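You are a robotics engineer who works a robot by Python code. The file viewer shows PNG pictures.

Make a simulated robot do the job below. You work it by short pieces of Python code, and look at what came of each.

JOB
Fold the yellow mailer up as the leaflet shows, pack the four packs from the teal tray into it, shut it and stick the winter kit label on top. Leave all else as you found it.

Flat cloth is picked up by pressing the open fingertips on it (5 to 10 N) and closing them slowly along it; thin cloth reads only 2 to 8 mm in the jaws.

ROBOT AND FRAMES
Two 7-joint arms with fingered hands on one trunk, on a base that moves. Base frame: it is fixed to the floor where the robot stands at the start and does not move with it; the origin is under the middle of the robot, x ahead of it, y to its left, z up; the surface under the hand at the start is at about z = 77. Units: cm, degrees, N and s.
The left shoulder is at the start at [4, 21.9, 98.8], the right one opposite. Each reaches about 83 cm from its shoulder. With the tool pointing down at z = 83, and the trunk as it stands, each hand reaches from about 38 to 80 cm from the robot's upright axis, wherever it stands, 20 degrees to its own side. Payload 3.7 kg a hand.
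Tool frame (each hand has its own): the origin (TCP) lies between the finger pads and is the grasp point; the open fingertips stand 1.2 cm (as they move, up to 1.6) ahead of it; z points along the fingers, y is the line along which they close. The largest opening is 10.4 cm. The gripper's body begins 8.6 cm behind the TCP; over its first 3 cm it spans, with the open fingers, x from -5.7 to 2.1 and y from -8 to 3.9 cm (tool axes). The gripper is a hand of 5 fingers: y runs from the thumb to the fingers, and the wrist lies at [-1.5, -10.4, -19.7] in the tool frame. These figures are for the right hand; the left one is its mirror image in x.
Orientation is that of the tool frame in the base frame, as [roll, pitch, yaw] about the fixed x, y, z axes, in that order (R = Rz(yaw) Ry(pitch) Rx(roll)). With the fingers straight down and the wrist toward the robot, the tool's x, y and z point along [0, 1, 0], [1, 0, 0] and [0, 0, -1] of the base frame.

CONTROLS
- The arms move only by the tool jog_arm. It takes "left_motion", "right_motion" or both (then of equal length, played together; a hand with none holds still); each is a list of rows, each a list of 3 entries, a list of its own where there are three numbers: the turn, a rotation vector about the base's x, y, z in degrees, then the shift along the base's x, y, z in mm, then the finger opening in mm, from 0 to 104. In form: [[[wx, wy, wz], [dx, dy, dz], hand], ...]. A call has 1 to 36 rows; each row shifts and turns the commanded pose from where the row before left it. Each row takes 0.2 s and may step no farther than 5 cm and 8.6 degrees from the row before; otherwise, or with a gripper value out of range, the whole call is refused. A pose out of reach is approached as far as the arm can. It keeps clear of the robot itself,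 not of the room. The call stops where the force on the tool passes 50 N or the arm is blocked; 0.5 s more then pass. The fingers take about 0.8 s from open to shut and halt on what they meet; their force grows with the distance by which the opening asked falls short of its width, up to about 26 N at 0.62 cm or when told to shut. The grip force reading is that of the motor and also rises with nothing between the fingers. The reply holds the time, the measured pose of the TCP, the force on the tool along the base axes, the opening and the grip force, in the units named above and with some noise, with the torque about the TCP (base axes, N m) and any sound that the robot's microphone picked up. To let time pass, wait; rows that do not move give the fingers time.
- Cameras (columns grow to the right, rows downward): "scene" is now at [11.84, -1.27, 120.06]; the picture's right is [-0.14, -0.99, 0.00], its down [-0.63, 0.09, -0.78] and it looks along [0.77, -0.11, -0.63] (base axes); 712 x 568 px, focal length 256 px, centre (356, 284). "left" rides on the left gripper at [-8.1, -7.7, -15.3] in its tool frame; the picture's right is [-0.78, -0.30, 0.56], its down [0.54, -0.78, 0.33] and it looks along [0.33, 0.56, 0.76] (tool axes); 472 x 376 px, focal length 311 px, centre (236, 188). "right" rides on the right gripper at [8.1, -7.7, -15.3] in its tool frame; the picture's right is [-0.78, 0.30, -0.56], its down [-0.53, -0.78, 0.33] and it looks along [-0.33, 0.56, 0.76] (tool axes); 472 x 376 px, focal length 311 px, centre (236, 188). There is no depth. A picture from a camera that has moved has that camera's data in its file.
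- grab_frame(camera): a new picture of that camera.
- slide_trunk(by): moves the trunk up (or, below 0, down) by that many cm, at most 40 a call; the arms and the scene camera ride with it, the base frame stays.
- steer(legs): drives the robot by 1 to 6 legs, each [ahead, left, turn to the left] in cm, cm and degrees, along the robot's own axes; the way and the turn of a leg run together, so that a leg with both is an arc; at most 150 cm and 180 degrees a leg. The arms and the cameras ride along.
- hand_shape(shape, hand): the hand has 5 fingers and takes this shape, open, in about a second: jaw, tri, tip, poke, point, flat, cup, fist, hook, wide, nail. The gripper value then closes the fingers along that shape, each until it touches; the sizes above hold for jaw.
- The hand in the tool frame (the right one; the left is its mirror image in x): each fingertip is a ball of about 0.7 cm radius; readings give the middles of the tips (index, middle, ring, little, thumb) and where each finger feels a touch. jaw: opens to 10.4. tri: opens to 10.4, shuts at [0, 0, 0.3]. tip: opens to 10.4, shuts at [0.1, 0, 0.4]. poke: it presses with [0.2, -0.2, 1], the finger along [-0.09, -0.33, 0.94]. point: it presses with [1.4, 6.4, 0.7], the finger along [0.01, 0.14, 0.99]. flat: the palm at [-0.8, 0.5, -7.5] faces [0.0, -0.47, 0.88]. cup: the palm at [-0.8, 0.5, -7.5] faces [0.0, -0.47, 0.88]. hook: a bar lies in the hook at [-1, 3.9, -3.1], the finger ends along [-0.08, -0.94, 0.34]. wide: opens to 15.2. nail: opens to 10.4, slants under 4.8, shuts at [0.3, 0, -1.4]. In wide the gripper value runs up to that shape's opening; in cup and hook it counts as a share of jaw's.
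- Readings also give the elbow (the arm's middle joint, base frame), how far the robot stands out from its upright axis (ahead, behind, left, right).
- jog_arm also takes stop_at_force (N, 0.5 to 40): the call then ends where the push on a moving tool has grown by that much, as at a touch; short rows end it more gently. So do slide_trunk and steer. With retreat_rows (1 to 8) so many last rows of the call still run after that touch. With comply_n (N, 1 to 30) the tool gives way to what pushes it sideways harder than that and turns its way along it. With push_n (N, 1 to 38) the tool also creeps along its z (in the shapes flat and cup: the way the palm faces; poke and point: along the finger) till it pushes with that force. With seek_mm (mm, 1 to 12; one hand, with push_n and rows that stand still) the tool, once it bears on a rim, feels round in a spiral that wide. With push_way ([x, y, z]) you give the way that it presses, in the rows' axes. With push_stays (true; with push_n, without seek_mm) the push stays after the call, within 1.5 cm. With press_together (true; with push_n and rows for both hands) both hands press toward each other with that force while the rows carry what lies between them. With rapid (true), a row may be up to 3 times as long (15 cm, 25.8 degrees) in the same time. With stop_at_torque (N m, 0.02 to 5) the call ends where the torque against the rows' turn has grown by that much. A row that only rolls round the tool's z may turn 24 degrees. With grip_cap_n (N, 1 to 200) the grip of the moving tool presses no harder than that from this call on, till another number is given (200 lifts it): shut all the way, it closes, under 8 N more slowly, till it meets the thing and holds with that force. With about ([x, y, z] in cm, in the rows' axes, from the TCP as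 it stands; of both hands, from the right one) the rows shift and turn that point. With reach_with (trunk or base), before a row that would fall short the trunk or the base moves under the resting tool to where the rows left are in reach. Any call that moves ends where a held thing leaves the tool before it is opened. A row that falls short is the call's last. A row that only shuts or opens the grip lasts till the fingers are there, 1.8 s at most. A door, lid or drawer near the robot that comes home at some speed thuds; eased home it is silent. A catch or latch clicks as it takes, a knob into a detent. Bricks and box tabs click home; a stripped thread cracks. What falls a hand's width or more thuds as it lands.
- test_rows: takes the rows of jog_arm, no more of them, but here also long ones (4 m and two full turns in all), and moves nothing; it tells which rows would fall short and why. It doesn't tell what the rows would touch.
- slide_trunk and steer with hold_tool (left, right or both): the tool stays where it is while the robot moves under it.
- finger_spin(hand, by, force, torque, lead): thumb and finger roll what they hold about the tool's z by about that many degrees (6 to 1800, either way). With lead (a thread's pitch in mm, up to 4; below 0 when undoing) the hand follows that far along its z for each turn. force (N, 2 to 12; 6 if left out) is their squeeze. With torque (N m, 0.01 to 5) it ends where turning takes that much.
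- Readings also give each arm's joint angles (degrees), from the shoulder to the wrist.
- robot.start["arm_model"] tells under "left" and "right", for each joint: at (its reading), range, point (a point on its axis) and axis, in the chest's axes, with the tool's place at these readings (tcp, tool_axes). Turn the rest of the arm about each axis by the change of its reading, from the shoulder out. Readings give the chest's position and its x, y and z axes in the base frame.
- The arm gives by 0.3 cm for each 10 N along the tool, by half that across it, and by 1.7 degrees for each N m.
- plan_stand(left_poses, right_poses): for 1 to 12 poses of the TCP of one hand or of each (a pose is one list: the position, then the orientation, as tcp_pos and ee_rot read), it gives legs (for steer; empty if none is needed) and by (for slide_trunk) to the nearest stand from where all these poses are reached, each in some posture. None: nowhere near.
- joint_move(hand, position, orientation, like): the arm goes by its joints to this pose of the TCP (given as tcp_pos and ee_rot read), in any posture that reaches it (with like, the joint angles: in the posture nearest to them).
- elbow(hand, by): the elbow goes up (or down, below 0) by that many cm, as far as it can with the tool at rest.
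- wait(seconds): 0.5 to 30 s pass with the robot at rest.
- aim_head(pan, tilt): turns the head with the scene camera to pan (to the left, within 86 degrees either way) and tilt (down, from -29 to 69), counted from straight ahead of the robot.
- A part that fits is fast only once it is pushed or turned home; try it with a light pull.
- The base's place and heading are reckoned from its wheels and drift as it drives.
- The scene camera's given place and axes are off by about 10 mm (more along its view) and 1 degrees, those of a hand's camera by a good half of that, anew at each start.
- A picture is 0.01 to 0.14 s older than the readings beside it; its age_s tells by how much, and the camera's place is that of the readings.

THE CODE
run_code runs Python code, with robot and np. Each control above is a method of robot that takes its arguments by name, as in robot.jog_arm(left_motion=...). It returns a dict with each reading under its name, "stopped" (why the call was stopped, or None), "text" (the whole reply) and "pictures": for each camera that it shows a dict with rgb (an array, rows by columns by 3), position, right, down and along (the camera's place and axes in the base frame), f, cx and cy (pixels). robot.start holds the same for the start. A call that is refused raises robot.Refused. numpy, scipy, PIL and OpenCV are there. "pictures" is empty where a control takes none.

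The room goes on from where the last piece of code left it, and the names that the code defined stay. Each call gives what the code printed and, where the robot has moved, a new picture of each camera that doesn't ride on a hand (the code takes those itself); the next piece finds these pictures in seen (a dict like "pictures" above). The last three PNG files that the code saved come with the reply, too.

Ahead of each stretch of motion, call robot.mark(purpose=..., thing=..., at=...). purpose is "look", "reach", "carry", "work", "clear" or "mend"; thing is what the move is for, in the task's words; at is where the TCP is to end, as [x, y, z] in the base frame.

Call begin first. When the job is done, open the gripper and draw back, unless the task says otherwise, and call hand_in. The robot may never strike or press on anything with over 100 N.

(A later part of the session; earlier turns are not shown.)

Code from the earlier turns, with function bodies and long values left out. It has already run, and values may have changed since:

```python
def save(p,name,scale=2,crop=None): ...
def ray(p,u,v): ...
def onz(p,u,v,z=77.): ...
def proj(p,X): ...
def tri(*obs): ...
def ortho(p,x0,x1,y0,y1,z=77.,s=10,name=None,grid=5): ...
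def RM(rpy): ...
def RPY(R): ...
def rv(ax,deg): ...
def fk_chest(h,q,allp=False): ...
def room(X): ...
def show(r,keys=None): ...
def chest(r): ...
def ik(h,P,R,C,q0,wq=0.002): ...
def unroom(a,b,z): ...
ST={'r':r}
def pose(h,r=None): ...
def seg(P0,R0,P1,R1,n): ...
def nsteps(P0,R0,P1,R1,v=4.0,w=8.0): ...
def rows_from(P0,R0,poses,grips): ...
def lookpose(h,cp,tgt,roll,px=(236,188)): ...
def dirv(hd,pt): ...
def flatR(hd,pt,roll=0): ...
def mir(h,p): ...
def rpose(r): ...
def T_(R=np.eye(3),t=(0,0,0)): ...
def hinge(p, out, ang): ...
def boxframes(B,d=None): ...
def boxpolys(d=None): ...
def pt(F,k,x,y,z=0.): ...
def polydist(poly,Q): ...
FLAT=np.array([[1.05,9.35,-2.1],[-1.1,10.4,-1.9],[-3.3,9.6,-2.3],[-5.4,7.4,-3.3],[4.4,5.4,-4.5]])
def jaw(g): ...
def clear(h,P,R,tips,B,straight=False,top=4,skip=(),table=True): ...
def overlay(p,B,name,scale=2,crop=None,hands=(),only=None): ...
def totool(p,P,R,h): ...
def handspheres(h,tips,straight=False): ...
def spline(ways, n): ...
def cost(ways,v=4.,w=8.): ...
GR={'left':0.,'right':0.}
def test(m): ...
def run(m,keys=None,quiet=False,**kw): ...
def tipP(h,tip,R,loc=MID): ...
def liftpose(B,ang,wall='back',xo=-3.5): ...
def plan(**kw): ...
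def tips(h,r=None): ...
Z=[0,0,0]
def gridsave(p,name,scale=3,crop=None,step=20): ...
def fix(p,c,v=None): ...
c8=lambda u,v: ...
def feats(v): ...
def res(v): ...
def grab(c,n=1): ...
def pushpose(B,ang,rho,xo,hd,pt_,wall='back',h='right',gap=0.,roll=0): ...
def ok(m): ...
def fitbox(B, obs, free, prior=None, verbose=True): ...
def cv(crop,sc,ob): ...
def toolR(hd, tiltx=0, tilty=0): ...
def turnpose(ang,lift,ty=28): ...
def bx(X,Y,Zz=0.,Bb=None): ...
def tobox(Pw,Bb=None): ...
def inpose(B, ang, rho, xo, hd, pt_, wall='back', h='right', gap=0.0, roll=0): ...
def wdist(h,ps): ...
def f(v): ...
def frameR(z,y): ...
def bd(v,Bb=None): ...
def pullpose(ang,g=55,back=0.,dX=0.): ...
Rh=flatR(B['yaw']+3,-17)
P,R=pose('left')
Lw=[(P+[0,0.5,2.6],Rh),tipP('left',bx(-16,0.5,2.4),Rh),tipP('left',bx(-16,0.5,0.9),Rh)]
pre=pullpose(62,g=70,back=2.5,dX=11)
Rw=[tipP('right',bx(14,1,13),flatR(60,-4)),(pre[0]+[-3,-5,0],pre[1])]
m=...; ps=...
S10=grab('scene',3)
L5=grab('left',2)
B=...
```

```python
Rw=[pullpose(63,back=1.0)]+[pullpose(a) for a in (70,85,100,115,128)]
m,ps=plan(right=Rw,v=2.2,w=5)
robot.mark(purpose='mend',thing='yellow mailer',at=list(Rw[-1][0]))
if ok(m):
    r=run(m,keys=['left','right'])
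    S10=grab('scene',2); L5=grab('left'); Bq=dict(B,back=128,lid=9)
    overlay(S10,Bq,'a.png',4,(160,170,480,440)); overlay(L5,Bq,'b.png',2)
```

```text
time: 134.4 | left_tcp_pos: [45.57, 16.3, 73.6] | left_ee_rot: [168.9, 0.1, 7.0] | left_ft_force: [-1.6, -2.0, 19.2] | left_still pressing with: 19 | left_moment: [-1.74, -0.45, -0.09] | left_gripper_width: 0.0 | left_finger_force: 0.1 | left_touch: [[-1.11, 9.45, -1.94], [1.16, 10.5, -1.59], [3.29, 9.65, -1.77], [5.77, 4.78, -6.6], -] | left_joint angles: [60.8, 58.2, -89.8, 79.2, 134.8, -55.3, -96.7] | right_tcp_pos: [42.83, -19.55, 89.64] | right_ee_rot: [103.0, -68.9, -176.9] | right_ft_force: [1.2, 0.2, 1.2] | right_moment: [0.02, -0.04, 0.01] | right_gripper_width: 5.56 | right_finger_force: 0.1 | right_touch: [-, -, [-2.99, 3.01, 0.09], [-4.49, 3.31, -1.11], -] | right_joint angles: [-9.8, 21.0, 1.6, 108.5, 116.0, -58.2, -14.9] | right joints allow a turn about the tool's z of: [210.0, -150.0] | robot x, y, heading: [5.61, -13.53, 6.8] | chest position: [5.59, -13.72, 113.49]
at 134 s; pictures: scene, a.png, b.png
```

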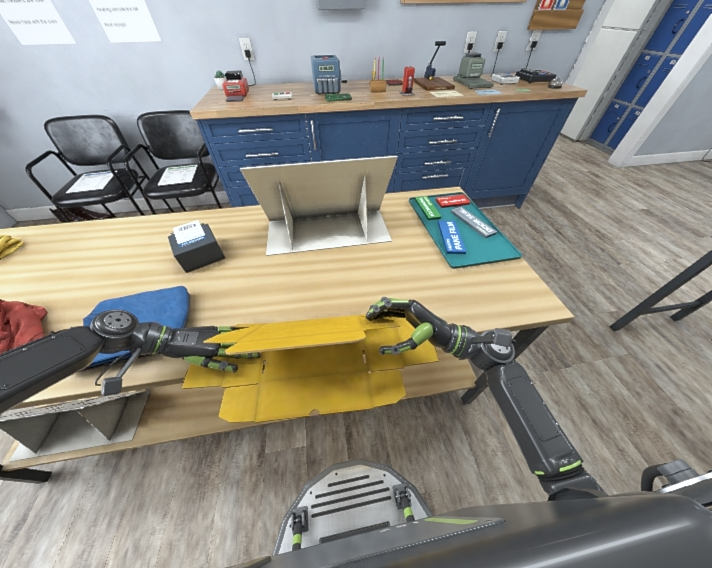

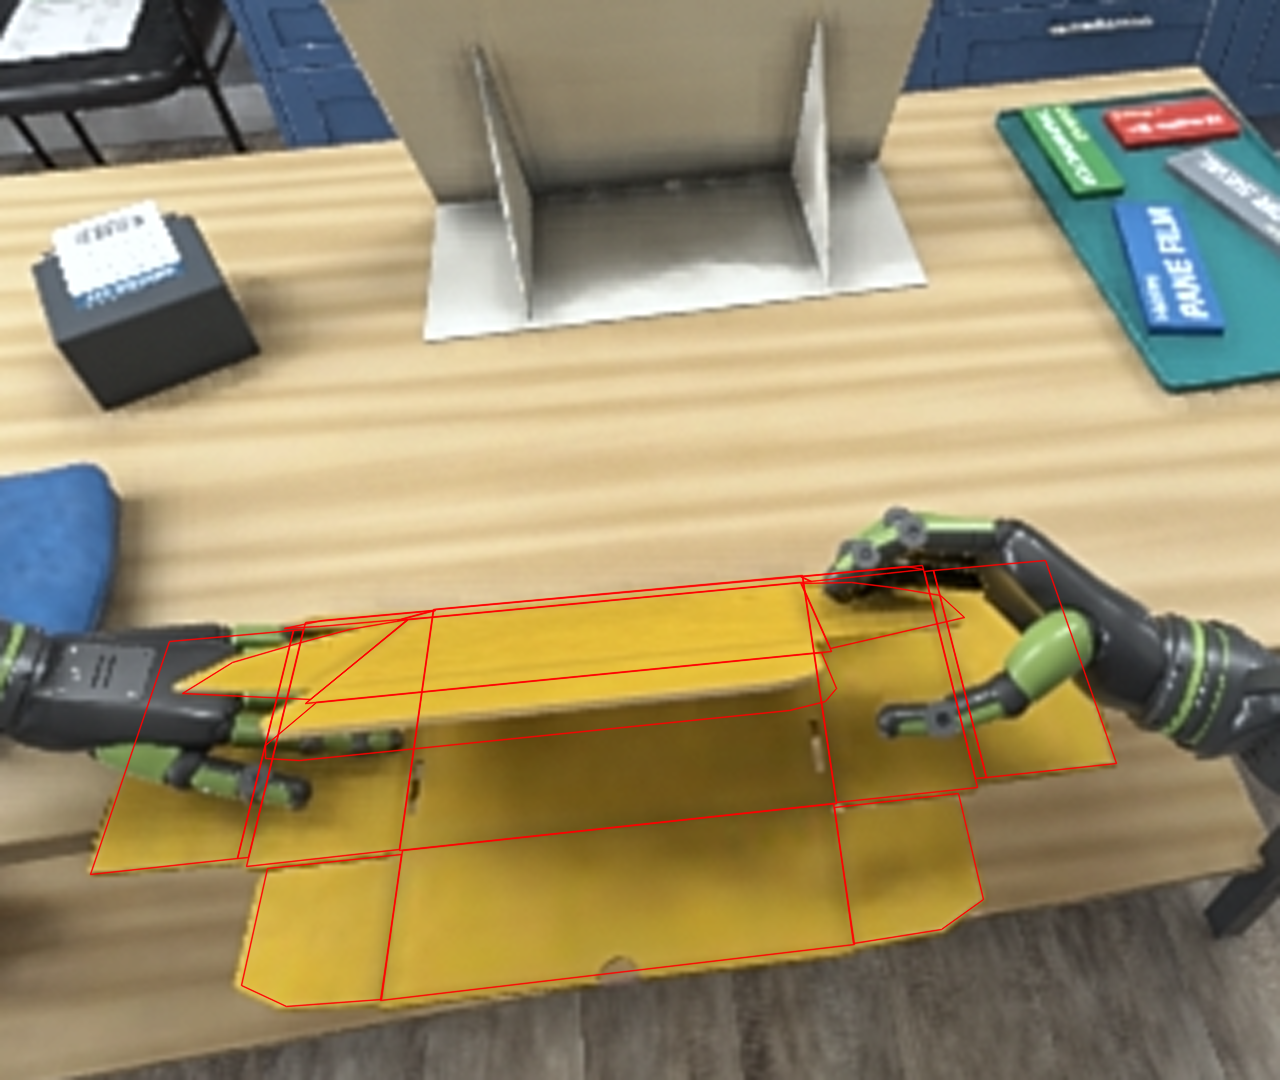

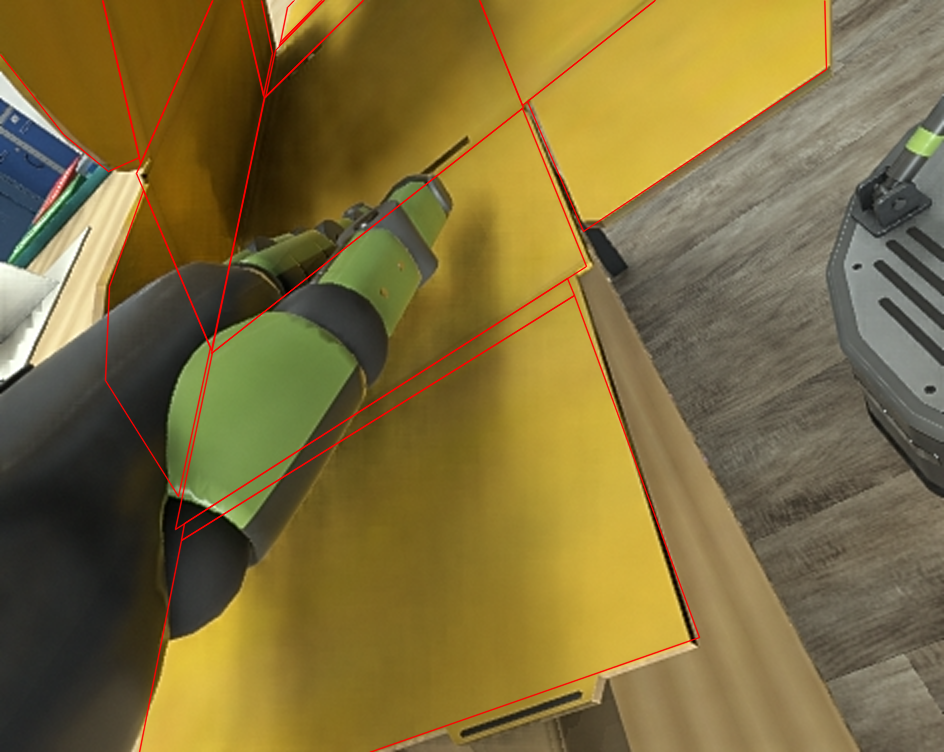

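```python
Rw=[pullpose(a) for a in (115,100,88)]+[pullpose(77)]
m,ps=plan(right=Rw,v=1.6,w=5)
robot.mark(purpose='clear',thing='yellow mailer',at=list(Rw[-1][0]))
if ok(m):
    r=run(m,keys=['right'])
    S10=grab('scene',2); L5=grab('left'); Bq=dict(B,back=87,lid=0)
    overlay(S10,Bq,'a.png',3,(160,170,480,440)); overlay(L5,Bq,'b.png',2)
```

```text
time: 137.1 | right_tcp_pos: [57.52, -18.23, 94.21] | right_ee_rot: [-86.9, -78.4, 3.0] | right_ft_force: [0.5, 0.0, 0.2] | right_moment: [0.0, -0.03, 0.01] | right_gripper_width: 5.56 | right_finger_force: 0.1 | right_joint angles: [15.0, 32.5, -14.9, 101.8, 94.5, -40.0, 44.6] | right joints allow a turn about the tool's z of: [150.0, -120.0] | robot x, y, heading: [5.61, -13.53, 6.8] | chest position: [5.65, -13.85, 113.68]
at 137 s; pictures: scene, a.png, b.png
```

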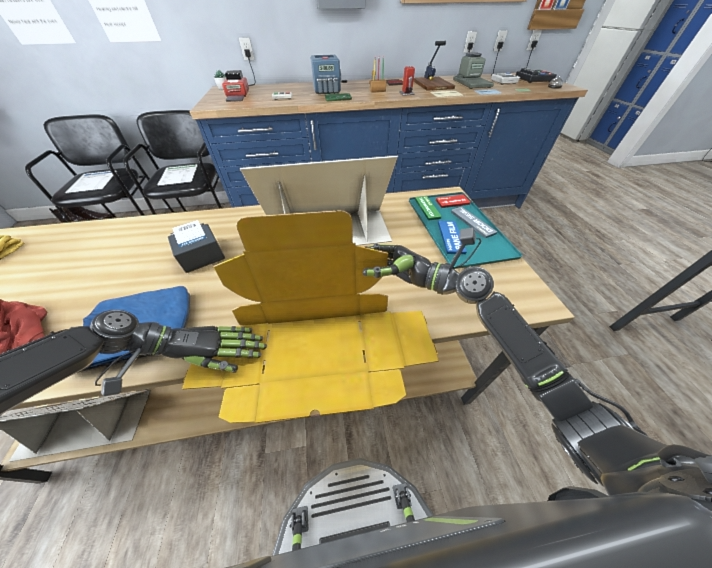

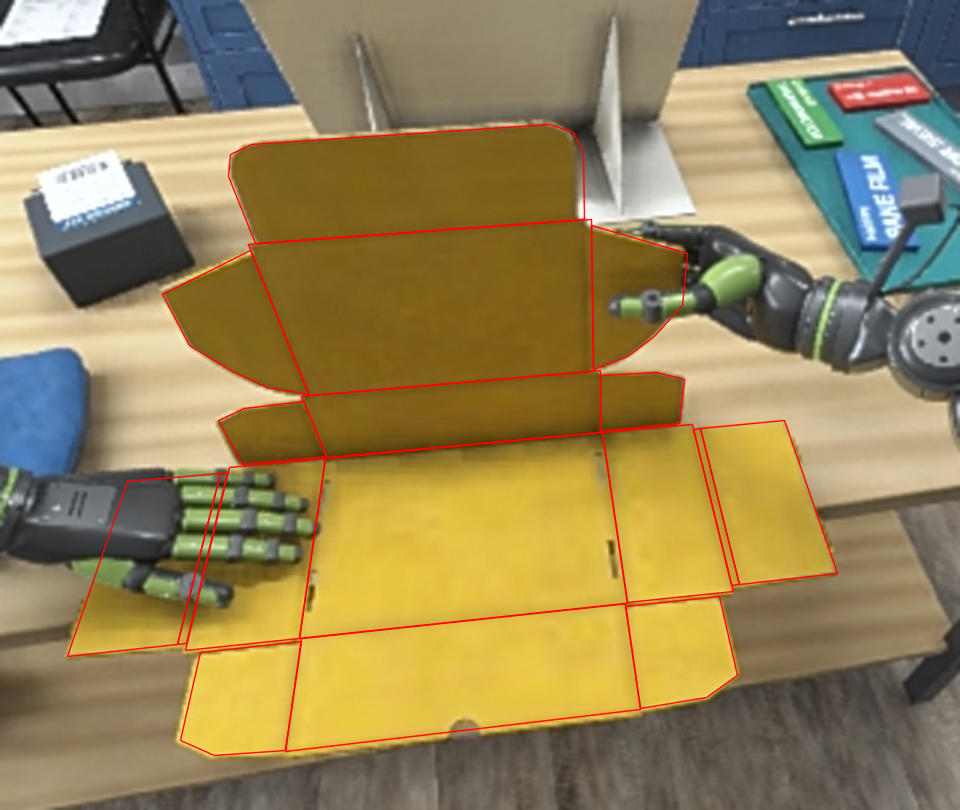

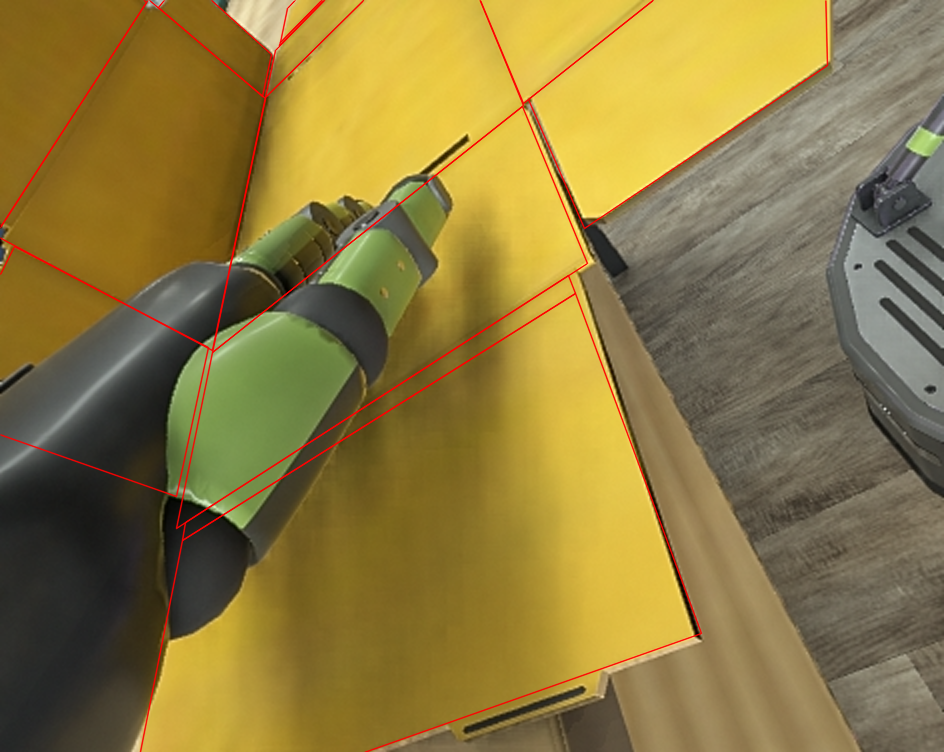

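```python
B.update(back=87,lid=0)
Bn=dict(B,x=B['x']+1.4,y=B['y']-7.5)   # where the blank will lie after being slid
def frontpose(B,ang,rho=5.9,xo=3.0,gap=0):
    hd=np.interp(ang,[0,60,132],[54,54,48]); p_=np.interp(ang,[0,45,90,132],[30,14,-8,-27])
    F=boxframes(dict(B,front=ang)); R=flatR(hd,p_); Tp=FLAT@R.T
    dn=Tp@F['front'][:3,2]; i=dn.argmax()
    c=Tp[1:3].mean(0) if i<3 else Tp[2:4].mean(0)
    P=pt(F,'front',xo,rho,0)-c
    P=P-F['front'][:3,2]*(((Tp+P-F['front'][:3,3])@F['front'][:3,2]).max()+0.8+gap)
    return P,R
for a in (0,20,45,70,90,110,130):
    w=frontpose(Bn,a); Fq=boxframes(dict(Bn,front=a)); print(a,wdist('right',[w]),((FLAT@w[1].T+w[0]-Fq['front'][:3,3])@Fq['front'][:3,:3])[:4,1:].round(1).tolist(),clear('right',*w,FLAT,dict(Bn,front=a),True,3))
P,R=pose('right')
Rw=[(P+[0,-9,0],R),(np.array([47,-45,90.]),flatR(55,-5,40))]
m,ps=plan(right=Rw,v=3.5)
print([clear('right',P,R,jaw(55),B,top=1) for (P,R) in ps['right']])
robot.mark(purpose='clear',thing='yellow mailer',at=list(Rw[-1][0]))
if ok(m):
    r=run(m); r=robot.hand_shape(shape='flat',hand='right'); ST['r']=r; GR['right']=0
    Rw=[tipP('right',[37,-39,85],flatR(42,8)),tipP('right',[35,-35,74],flatR(42,27)),frontpose(Bn,0,gap=2.7)]
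    m,ps=plan(right=Rw,v=3.5); print(wdist('right',ps['right'])); print([clear('right',P,R,FLAT,B,True,1) for (P,R) in ps['right']]); test(m)
```

```text
0 [46.] [[8.6, -1.6], [6.5, -0.8], [5.3, -1.3], [4.9, -2.6]] [(0.0, 'front', 'midtip'), (4.7, 'base', 'ringtip'), (6.5, 'efL', 'idxtip')]
20 [41.] [[8.3, -2.3], [6.5, -0.9], [5.3, -0.8], [4.6, -1.7]] [(0.0, 'front', 'ringtip'), (4.2, 'base', 'littip'), (6.3, 'efR', 'palm')]
45 [35.] [[7.6, -3.4], [6.4, -1.5], [5.4, -0.8], [4.7, -1.2]] [(0.0, 'front', 'ringtip'), (4.1, 'base', 'littip'), (6.3, 'efR', 'palm')]
70 [28.] [[6.6, -4.1], [6.1, -1.8], [5.7, -0.8], [5.4, -0.8]] [(0.0, 'front', 'ringtip'), (4.7, 'base', 'littip'), (6.6, 'efR', 'palm')]
90 [25.] [[5.7, -4.2], [5.8, -1.9], [6.0, -0.8], [6.1, -0.8]] [(0.0, 'front', 'ringtip'), (5.2, 'base', 'ringtip'), (6.9, 'table', 'ringtip')]
110 [24.] [[4.8, -3.8], [5.6, -1.7], [6.2, -0.8], [6.7, -1.1]] [(0.0, 'front', 'ringtip'), (5.1, 'base', 'midtip'), (5.9, 'table', 'ringtip')]
130 [25.] [[4.1, -3.2], [5.4, -1.3], [6.4, -0.8], [7.0, -1.5]] [(0.0, 'front', 'ringtip'), (4.2, 'base', 'midtip'), (4.5, 'table', 'midtip')]
[[(2.5, 'wR', 'th')], [(3.1, 'wR', 'midtip')], [(5.0, 'wR', 'midtip')], [(7.1, 'wR', 'idxtip')], [(9.1, 'wR', 'idxtip')], [(11.2, 'wR', 'idxtip')], [(12.2, 'table', 'littip')], [(12.1, 'table', 'littip')], [(12.0, 'table', 'littip')], [(11.8, 'table', 'littip')], [(11.4, 'table', 'ringtip')]]
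time: 140.5 | right_tcp_pos: [46.91, -45.1, 90.03] | right_ee_rot: [158.2, -39.7, 140.8] | right_ft_force: [0.1, -1.3, 0.1] | right_moment: [-0.05, 0.01, -0.03] | right_gripper_width: 5.55 | right_finger_force: 0.1 | right_joint angles: [-3.4, 51.3, 22.2, 90.8, 114.6, -85.6, -28.0] | right joints allow a turn about the tool's z of: [210.0, -60.0] | robot x, y, heading: [5.61, -13.53, 6.8] | chest position: [5.74, -13.85, 113.6]
[42. 38. 36. 35. 34. 34. 37. 41. 45. 49. 50. 50. 49. 49. 49. 48. 48. 49.]
[[(12.8, 'table', 'littip')], [(12.2, 'table', 'littip')], [(12.0, 'table', 'littip')], [(12.3, 'table', 'littip')], [(11.6, 'inR', 'midtip')], [(10.3, 'inR', 'midtip')], [(8.8, 'inR', 'midtip')], [(6.9, 'inR', 'midtip')], [(6.0, 'inR', 'midtip')], [(6.6, 'inR', 'midtip')], [(6.7, 'inR', 'ringtip')], [(6.4, 'inR', 'ringtip')], [(4.6, 'efR', 'midtip')], [(2.8, 'efR', 'midtip')], [(2.7, 'efR', 'midtip')], [(2.7, 'efR', 'midtip')], [(2.7, 'front', 'midtip')], [(2.7, 'front', 'midtip')]]
TEST 18 every row is in reach
right fingertips at the last pose, as now bent (base frame): [[32.4, -9.2, 73.2], [34.9, -9.7, 73.2], [36.0, -11.6, 72.9], [36.5, -14.7, 72.0], [27.2, -10.5, 70.9]]
at 141 s; pictures: scene
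```

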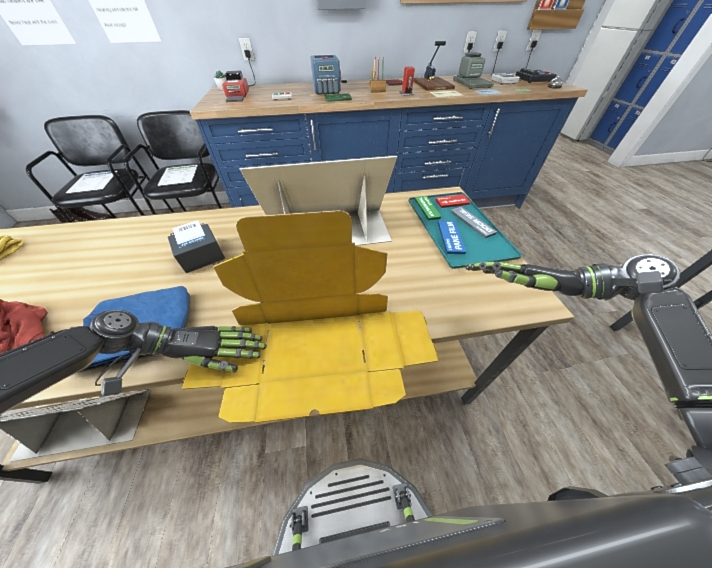

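```python
robot.mark(purpose='reach',thing='yellow mailer',at=list(Rw[-1][0]))
r=run(m)
robot.mark(purpose='carry',thing='yellow mailer',at=list(pose('left')[0]+[1.4,-7.5,0]))
r=run({'left_motion':[[Z,[14/6,-75/6,0],0]]*6},push_n=12,push_way=[0,0,-1])
r=run({'left_motion':[[Z,[0,0,17],0]]*2})
S10=grab('scene',2); L5=grab('left'); 
overlay(S10,Bn,'a.png',4,(190,170,510,440)); overlay(L5,Bn,'b.png',2)
```

```text
time: 146.1 | right_tcp_pos: [31.64, -12.36, 64.16] | right_ee_rot: [121.9, 0.1, 143.9] | right_ft_force: [0.3, -0.9, 0.7] | right_moment: [0.02, 0.04, 0.0] | right_gripper_width: 0.0 | right_finger_force: 0.0 | right_joint angles: [-29.7, -0.5, -4.7, 81.9, 125.3, -57.4, -141.6] | right joints allow a turn about the tool's z of: [30.0, -290.0] | robot x, y, heading: [5.61, -13.53, 6.8] | chest position: [5.59, -13.78, 113.6]
time: 147.8 | left_tcp_pos: [46.88, 9.29, 74.25] | left_ee_rot: [169.3, 0.1, 7.5] | left_ft_force: [-0.8, 5.4, 16.2] | left_moment: [-1.66, -0.42, 0.0] | left_gripper_width: 9.61 | left_finger_force: 0.1 | left_touch: [-, [1.23, 10.04, -1.14], -, -, -] | left_joint angles: [62.3, 52.8, -90.4, 85.5, 127.5, -47.8, -84.2] | left joints allow a turn about the tool's z of: [130.0, -30.0] | robot x, y, heading: [5.61, -13.54, 6.8] | chest position: [5.65, -13.55, 113.7]
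time: 148.7 | left_tcp_pos: [46.63, 9.22, 76.51] | left_ee_rot: [172.4, 0.8, 7.0] | left_ft_force: [-0.7, 1.2, 0.3] | left_moment: [0.03, -0.01, 0.02] | left_gripper_width: 9.61 | left_finger_force: 0.1 | left_joint angles: [66.8, 54.2, -92.0, 90.3, 122.6, -48.9, -75.9] | left joints allow a turn about the tool's z of: [130.0, -30.0] | robot x, y, heading: [5.61, -13.54, 6.8] | chest position: [5.67, -13.63, 113.53]
at 149 s; pictures: scene, a.png, b.png
```

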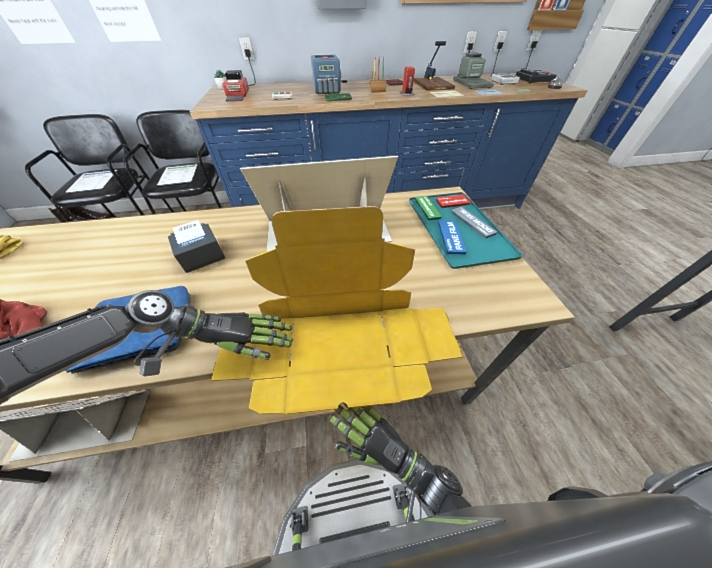

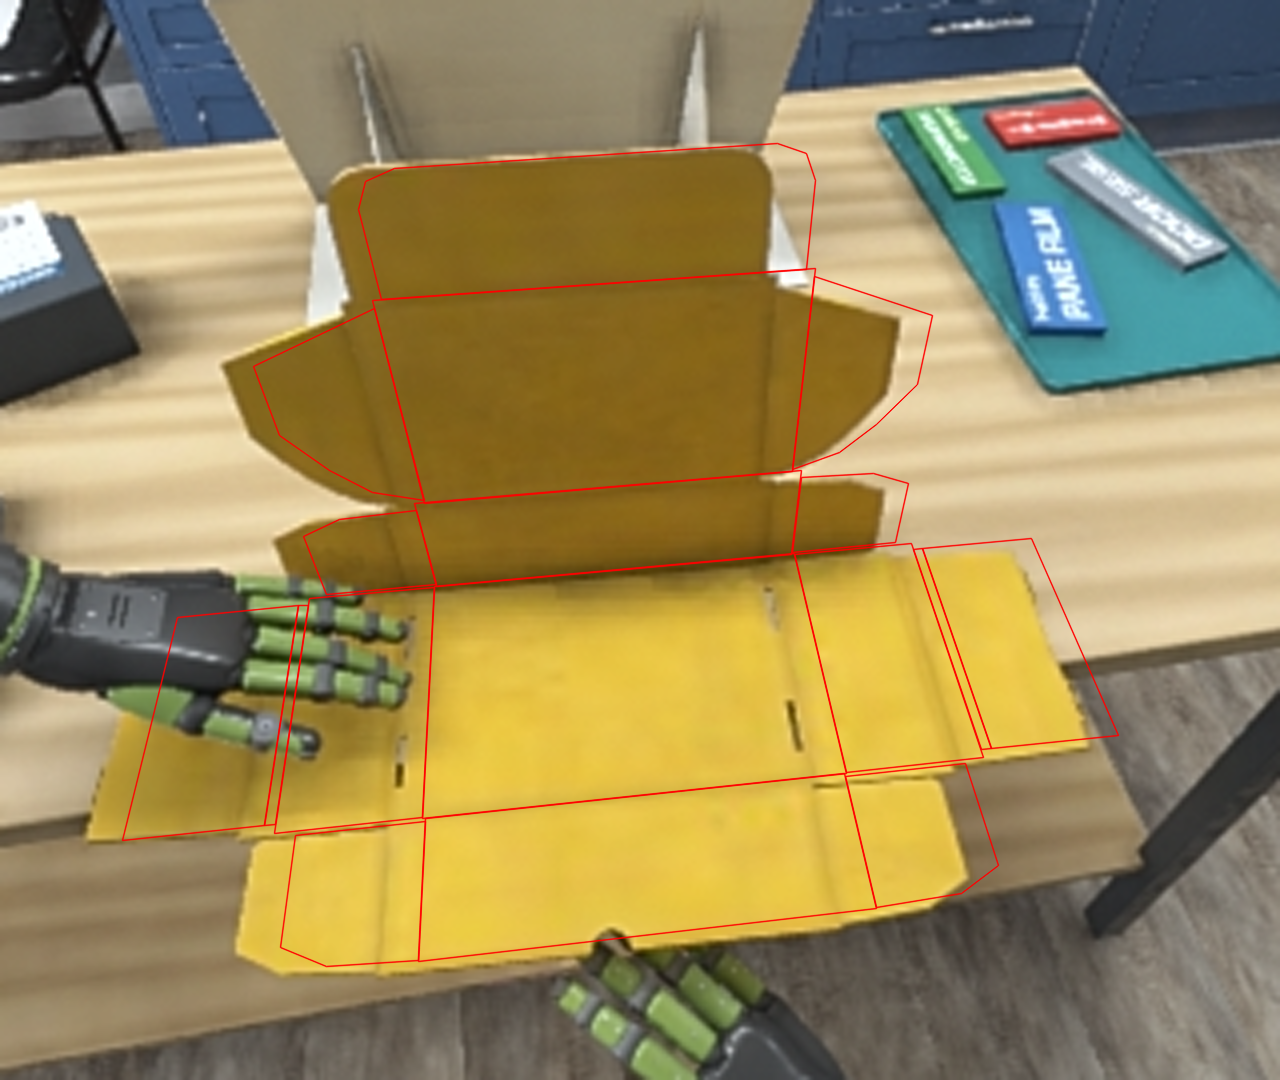

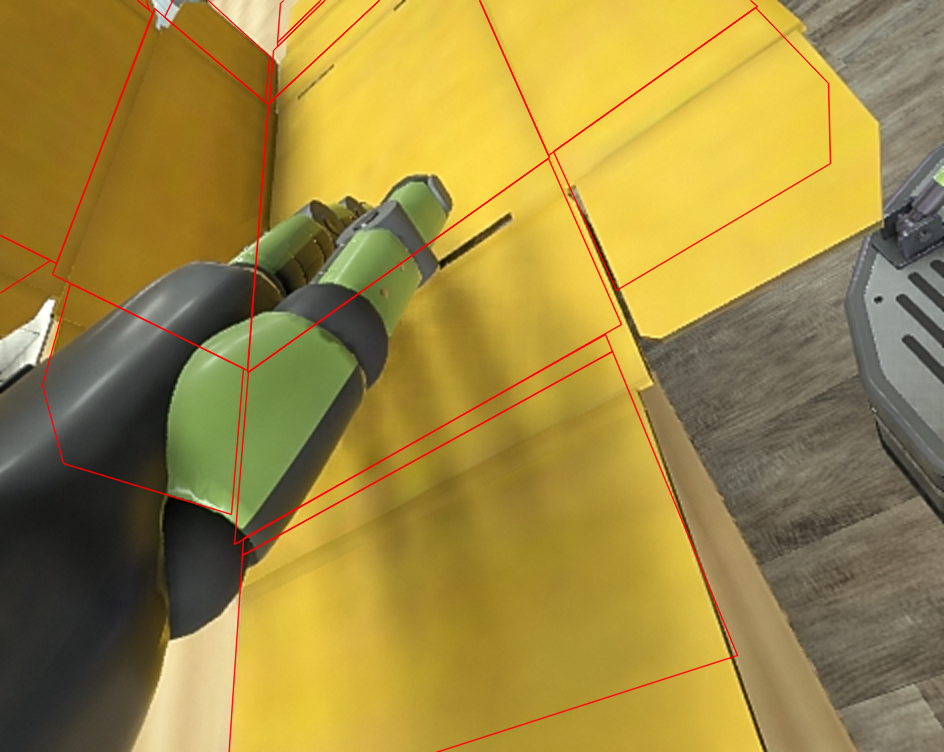

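```python
print(ST['r']['left_fingertips'])
B=fitbox(Bn,[(S10,cv((190,170),4,{('inR',7.25,7.6):(1087,747),('inR',-7.25,7.6):(1012,551),('inL',-7.25,7.6):(86,841),('lid',11.2,14.9):(778,279),('lid',-11.2,14.9):(343,305),('wL',11.3,6.8):(222,365),('wR',-11.3,6.8):(900,320),('base',11.95,-7.8):(813,785),('ebR',-6.0,7.05):(884,491),('ebL',6.0,7.05):(274,543)})),
 (L5,cv((0,0),2,{('base',-11.95,-7.8):(571,192),('outL',-7.75,8.05):(652,384),('base',-11.43,-5.6):(511,217),('base',11.43,2.5):(333,67),('base',11.43,5.6):(299,97)}))],['x','y','yaw','back'])
Rh=flatR(B['yaw']+3,-18.5)
Lw=[tipP('left',bx(-6.5,1.9,2.3),Rh),tipP('left',bx(-5,1.9,0.9),Rh)]
print(clear('left',*Lw[-1],FLAT,dict(B,front=130),True,4,skip=('base','outL','inL','spL'),table=False))
m,ps=plan(left=Lw,v=2)
robot.mark(purpose='work',thing='yellow mailer',at=list(Lw[-1][0]))
r=run(m); print(r['left_fingertips'])
r=run({'left_motion':[[Z,Z,0]]*8},push_n=20,push_way=[0,0,-1],push_stays=True); print(tobox(tips('left')))
```

```text
[[-1.18, 9.61, -2.41], [1.01, 9.54, -0.76], [3.24, 9.68, -2.41], [5.54, 7.6, -3.58], [-4.1, 5.51, -4.74]]
{'x': 48.7, 'y': -11.19, 'yaw': -88.0, 'back': 86.29} res [0.4 0.8 0.7 0.2 0.7 0.5 0.6 1.1 1.7 0.7 0.9 0.5 0.2 0.6 0.1 0.1 0.4 0.3 0.4 1.1 0.4 0.9 0.4 0.1 0.3 0.1 0.7 1.5 1.1 0.9]
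[(0.5, 'efL', 'th'), (0.5, 'front', 'thtip'), (1.1, 'back', 'littip'), (1.8, 'ebL', 'lit')]
time: 150.0 | left_tcp_pos: [48.47, 3.56, 74.75] | left_ee_rot: [170.5, 0.0, 5.0] | left_ft_force: [-0.1, 1.0, 0.6] | left_moment: [0.0, -0.01, -0.01] | left_gripper_width: 9.61 | left_finger_force: 0.1 | left_joint angles: [65.0, 45.2, -92.3, 85.6, 122.0, -45.6, -75.9] | left joints allow a turn about the tool's z of: [130.0, -30.0] | robot x, y, heading: [5.61, -13.53, 6.9] | chest position: [5.87, -13.68, 113.67]
[[-1.18, 9.61, -2.41], [1.12, 10.63, -2.03], [3.24, 9.68, -2.41], [5.54, 7.6, -3.58], [-4.1, 5.51, -4.74]]
time: 152.1 | left_tcp_pos: [48.65, 3.33, 73.07] | left_ee_rot: [167.2, -0.7, 5.0] | left_ft_force: [-2.1, 2.5, 17.2] | left_mean force: [-0.81, 2.58, 9.49] | left_still pressing with: 20 | left_moment: [-1.7, -0.34, -0.14] | left_gripper_width: 0.0 | left_finger_force: 0.0 | left_touch: [[-1.2, 9.72, -2.23], [1.03, 10.81, -1.91], [3.31, 9.82, -2.08], -, -] | left_joint angles: [59.9, 44.1, -88.6, 81.5, 125.4, -45.9, -83.3] | left joints allow a turn about the tool's z of: [130.0, -30.0] | robot x, y, heading: [5.61, -13.53, 6.8] | chest position: [5.69, -13.6, 113.63]
[[-5.47 -0.36  0.63]
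 [-4.54  1.88  0.64]
 [-5.67  4.09  0.64]
 [-8.19  6.27  1.06]
 [-9.98 -3.48  1.61]]
at 152 s; pictures: scene
```

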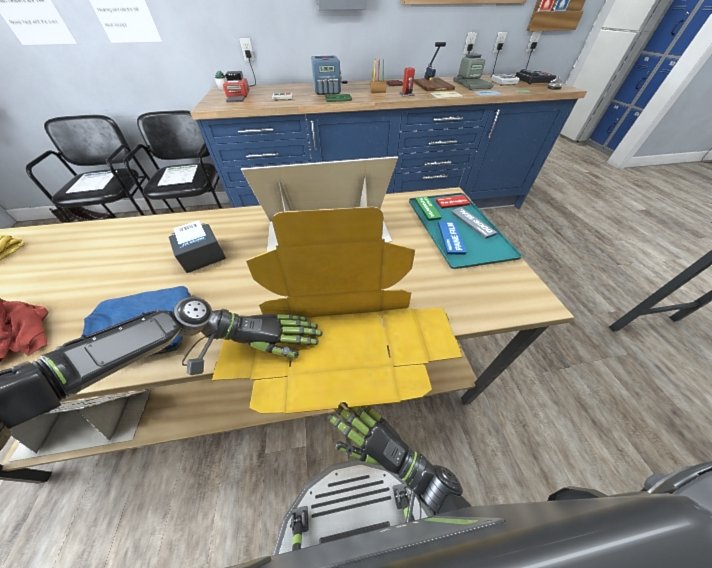

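```python
angs=(0,12,25,40,55,70,85,100,115,129)
Rw=[frontpose(B,a,rho=np.interp(a,[0,30,100,129],[5.7,5.9,5.9,5.7]),xo=2.5) for a in angs]
m,ps=plan(right=Rw,v=1.4,w=4.5); print(len(m['right_motion']),wdist('right',ps['right']))
robot.mark(purpose='work',thing='yellow mailer',at=list(Rw[-1][0]))
if ok(m):
    r=run(m,keys=['left','right'])
    S10=grab('scene',2); L5=grab('left'); Bq=dict(B,front=128)
    overlay(S10,Bq,'a.png',4,(190,170,510,440)); overlay(L5,Bq,'b.png',2)
```

```text
17 [47. 46. 43. 40. 37. 35. 33. 31. 29. 28. 27. 25. 24. 24. 24. 24. 25.]
time: 156.3 | left_tcp_pos: [48.79, 3.12, 73.27] | left_ee_rot: [166.6, -0.9, 5.1] | left_ft_force: [0.2, 0.2, 19.1] | left_still pressing with: 20 | left_moment: [-1.81, -0.3, 0.02] | left_gripper_width: 0.0 | left_finger_force: 0.1 | left_touch: [[-1.15, 9.43, -1.85], [1.1, 10.6, -1.63], [3.36, 9.63, -1.73], -, -] | left_joint angles: [59.8, 44.1, -88.2, 81.7, 125.8, -45.8, -83.4] | right_tcp_pos: [35.11, -14.88, 79.79] | right_ee_rot: [177.2, 0.6, 138.4] | right_ft_force: [-4.1, 0.6, 0.3] | right_moment: [0.03, -0.19, 0.25] | right_gripper_width: 0.0 | right_finger_force: 0.1 | right_touch: [-, -, [-3.84, 10.81, -2.8], -, -] | right_joint angles: [-11.7, 2.6, -24.5, 140.6, 8.6, -90.6, -15.1] | right joints allow a turn about the tool's z of: [20.0, -270.0] | robot x, y, heading: [5.61, -13.53, 6.8] | chest position: [5.52, -13.65, 113.47]
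at 156 s; pictures: scene, a.png, b.png
```

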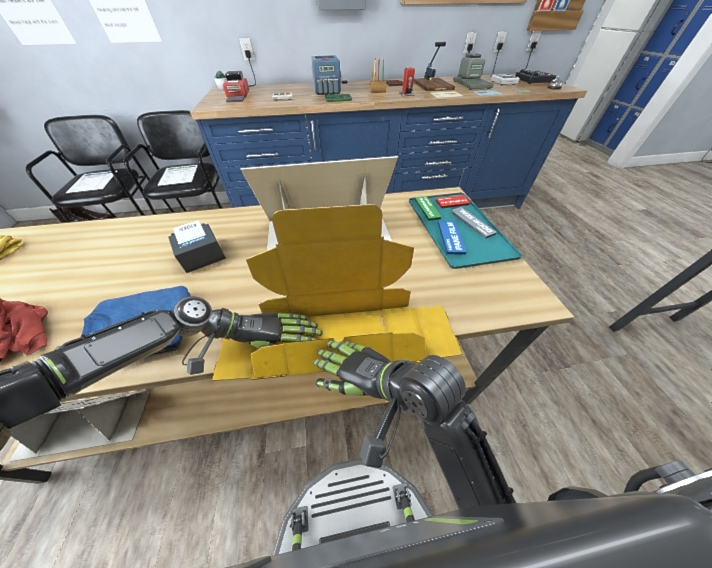

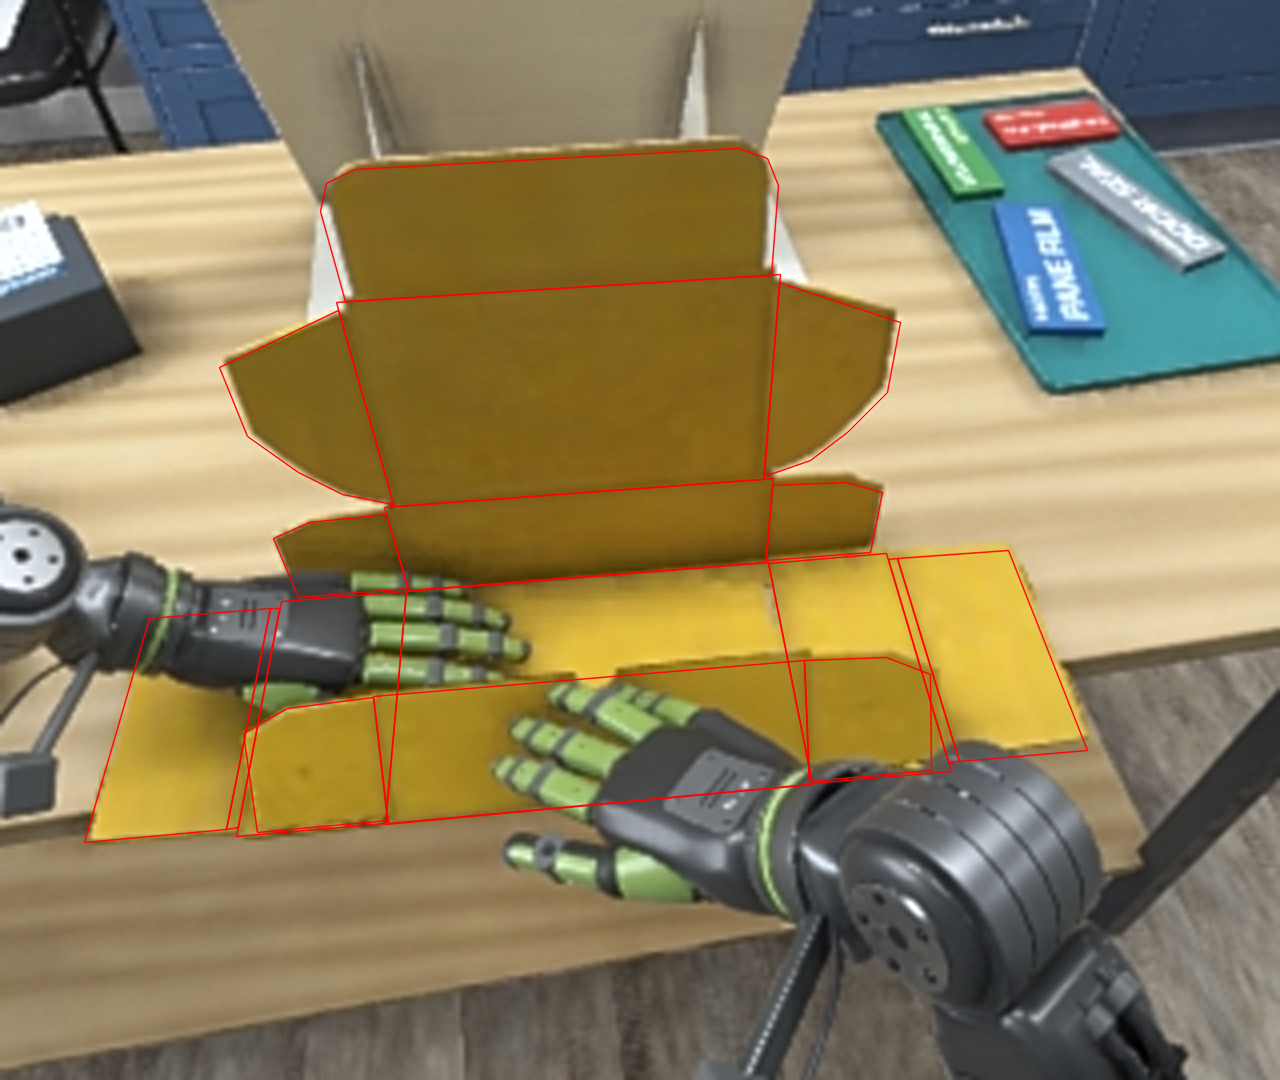

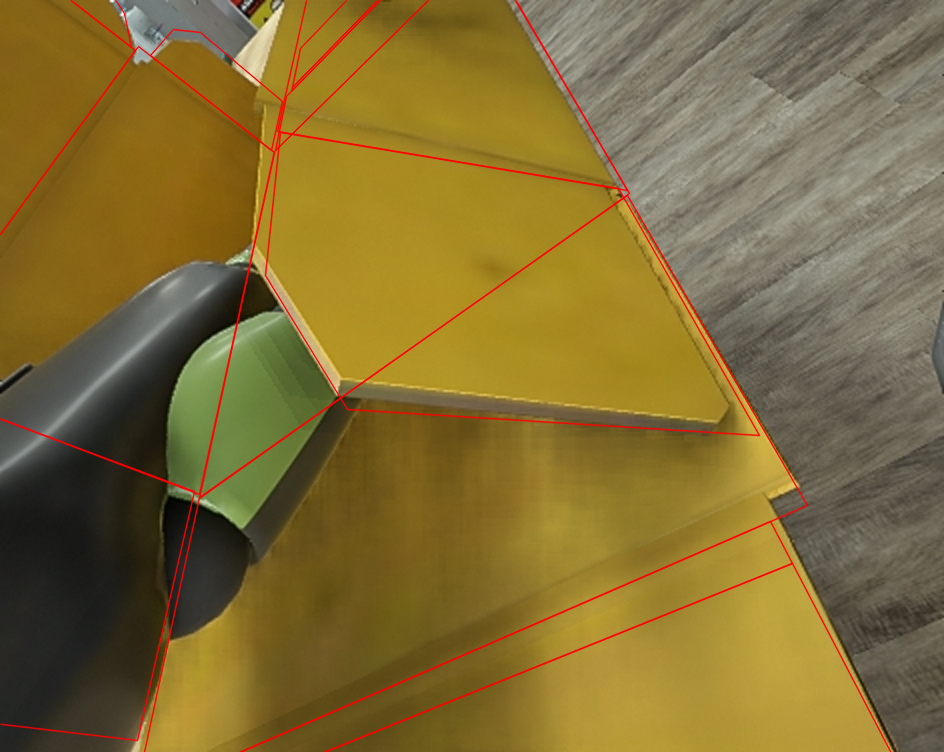

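```python
Rw=[frontpose(B,a,rho=5.8,xo=2.5) for a in (115,100,85)]+[frontpose(B,78,rho=5.8,xo=0,gap=1.2)]
m,ps=plan(right=Rw,v=1.5,w=4.5)
robot.mark(purpose='clear',thing='yellow mailer',at=list(Rw[-1][0]))
if ok(m):
    r=run(m,keys=['right'])
    S10=grab('scene',2); L5=grab('left',2); R5=grab('right',2); Bq=dict(B,front=88)
    overlay(S10,Bq,'a.png',4,(190,170,510,440)); overlay(L5,Bq,'b.png',2);  overlay(R5,Bq,'c.png',2)
```

```text
time: 159.2 | right_tcp_pos: [30.39, -13.97, 76.02] | right_ee_rot: [154.6, -0.2, 142.6] | right_ft_force: [0.4, 0.5, -0.1] | right_moment: [0.02, 0.01, -0.01] | right_gripper_width: 0.0 | right_finger_force: 0.1 | right_joint angles: [-34.0, 22.9, -25.8, 136.7, 20.7, -36.1, -19.9] | right joints allow a turn about the tool's z of: [20.0, -240.0] | robot x, y, heading: [5.61, -13.53, 6.8] | chest position: [5.5, -13.72, 113.53]
at 159 s; pictures: scene, a.png, b.png, c.png
```

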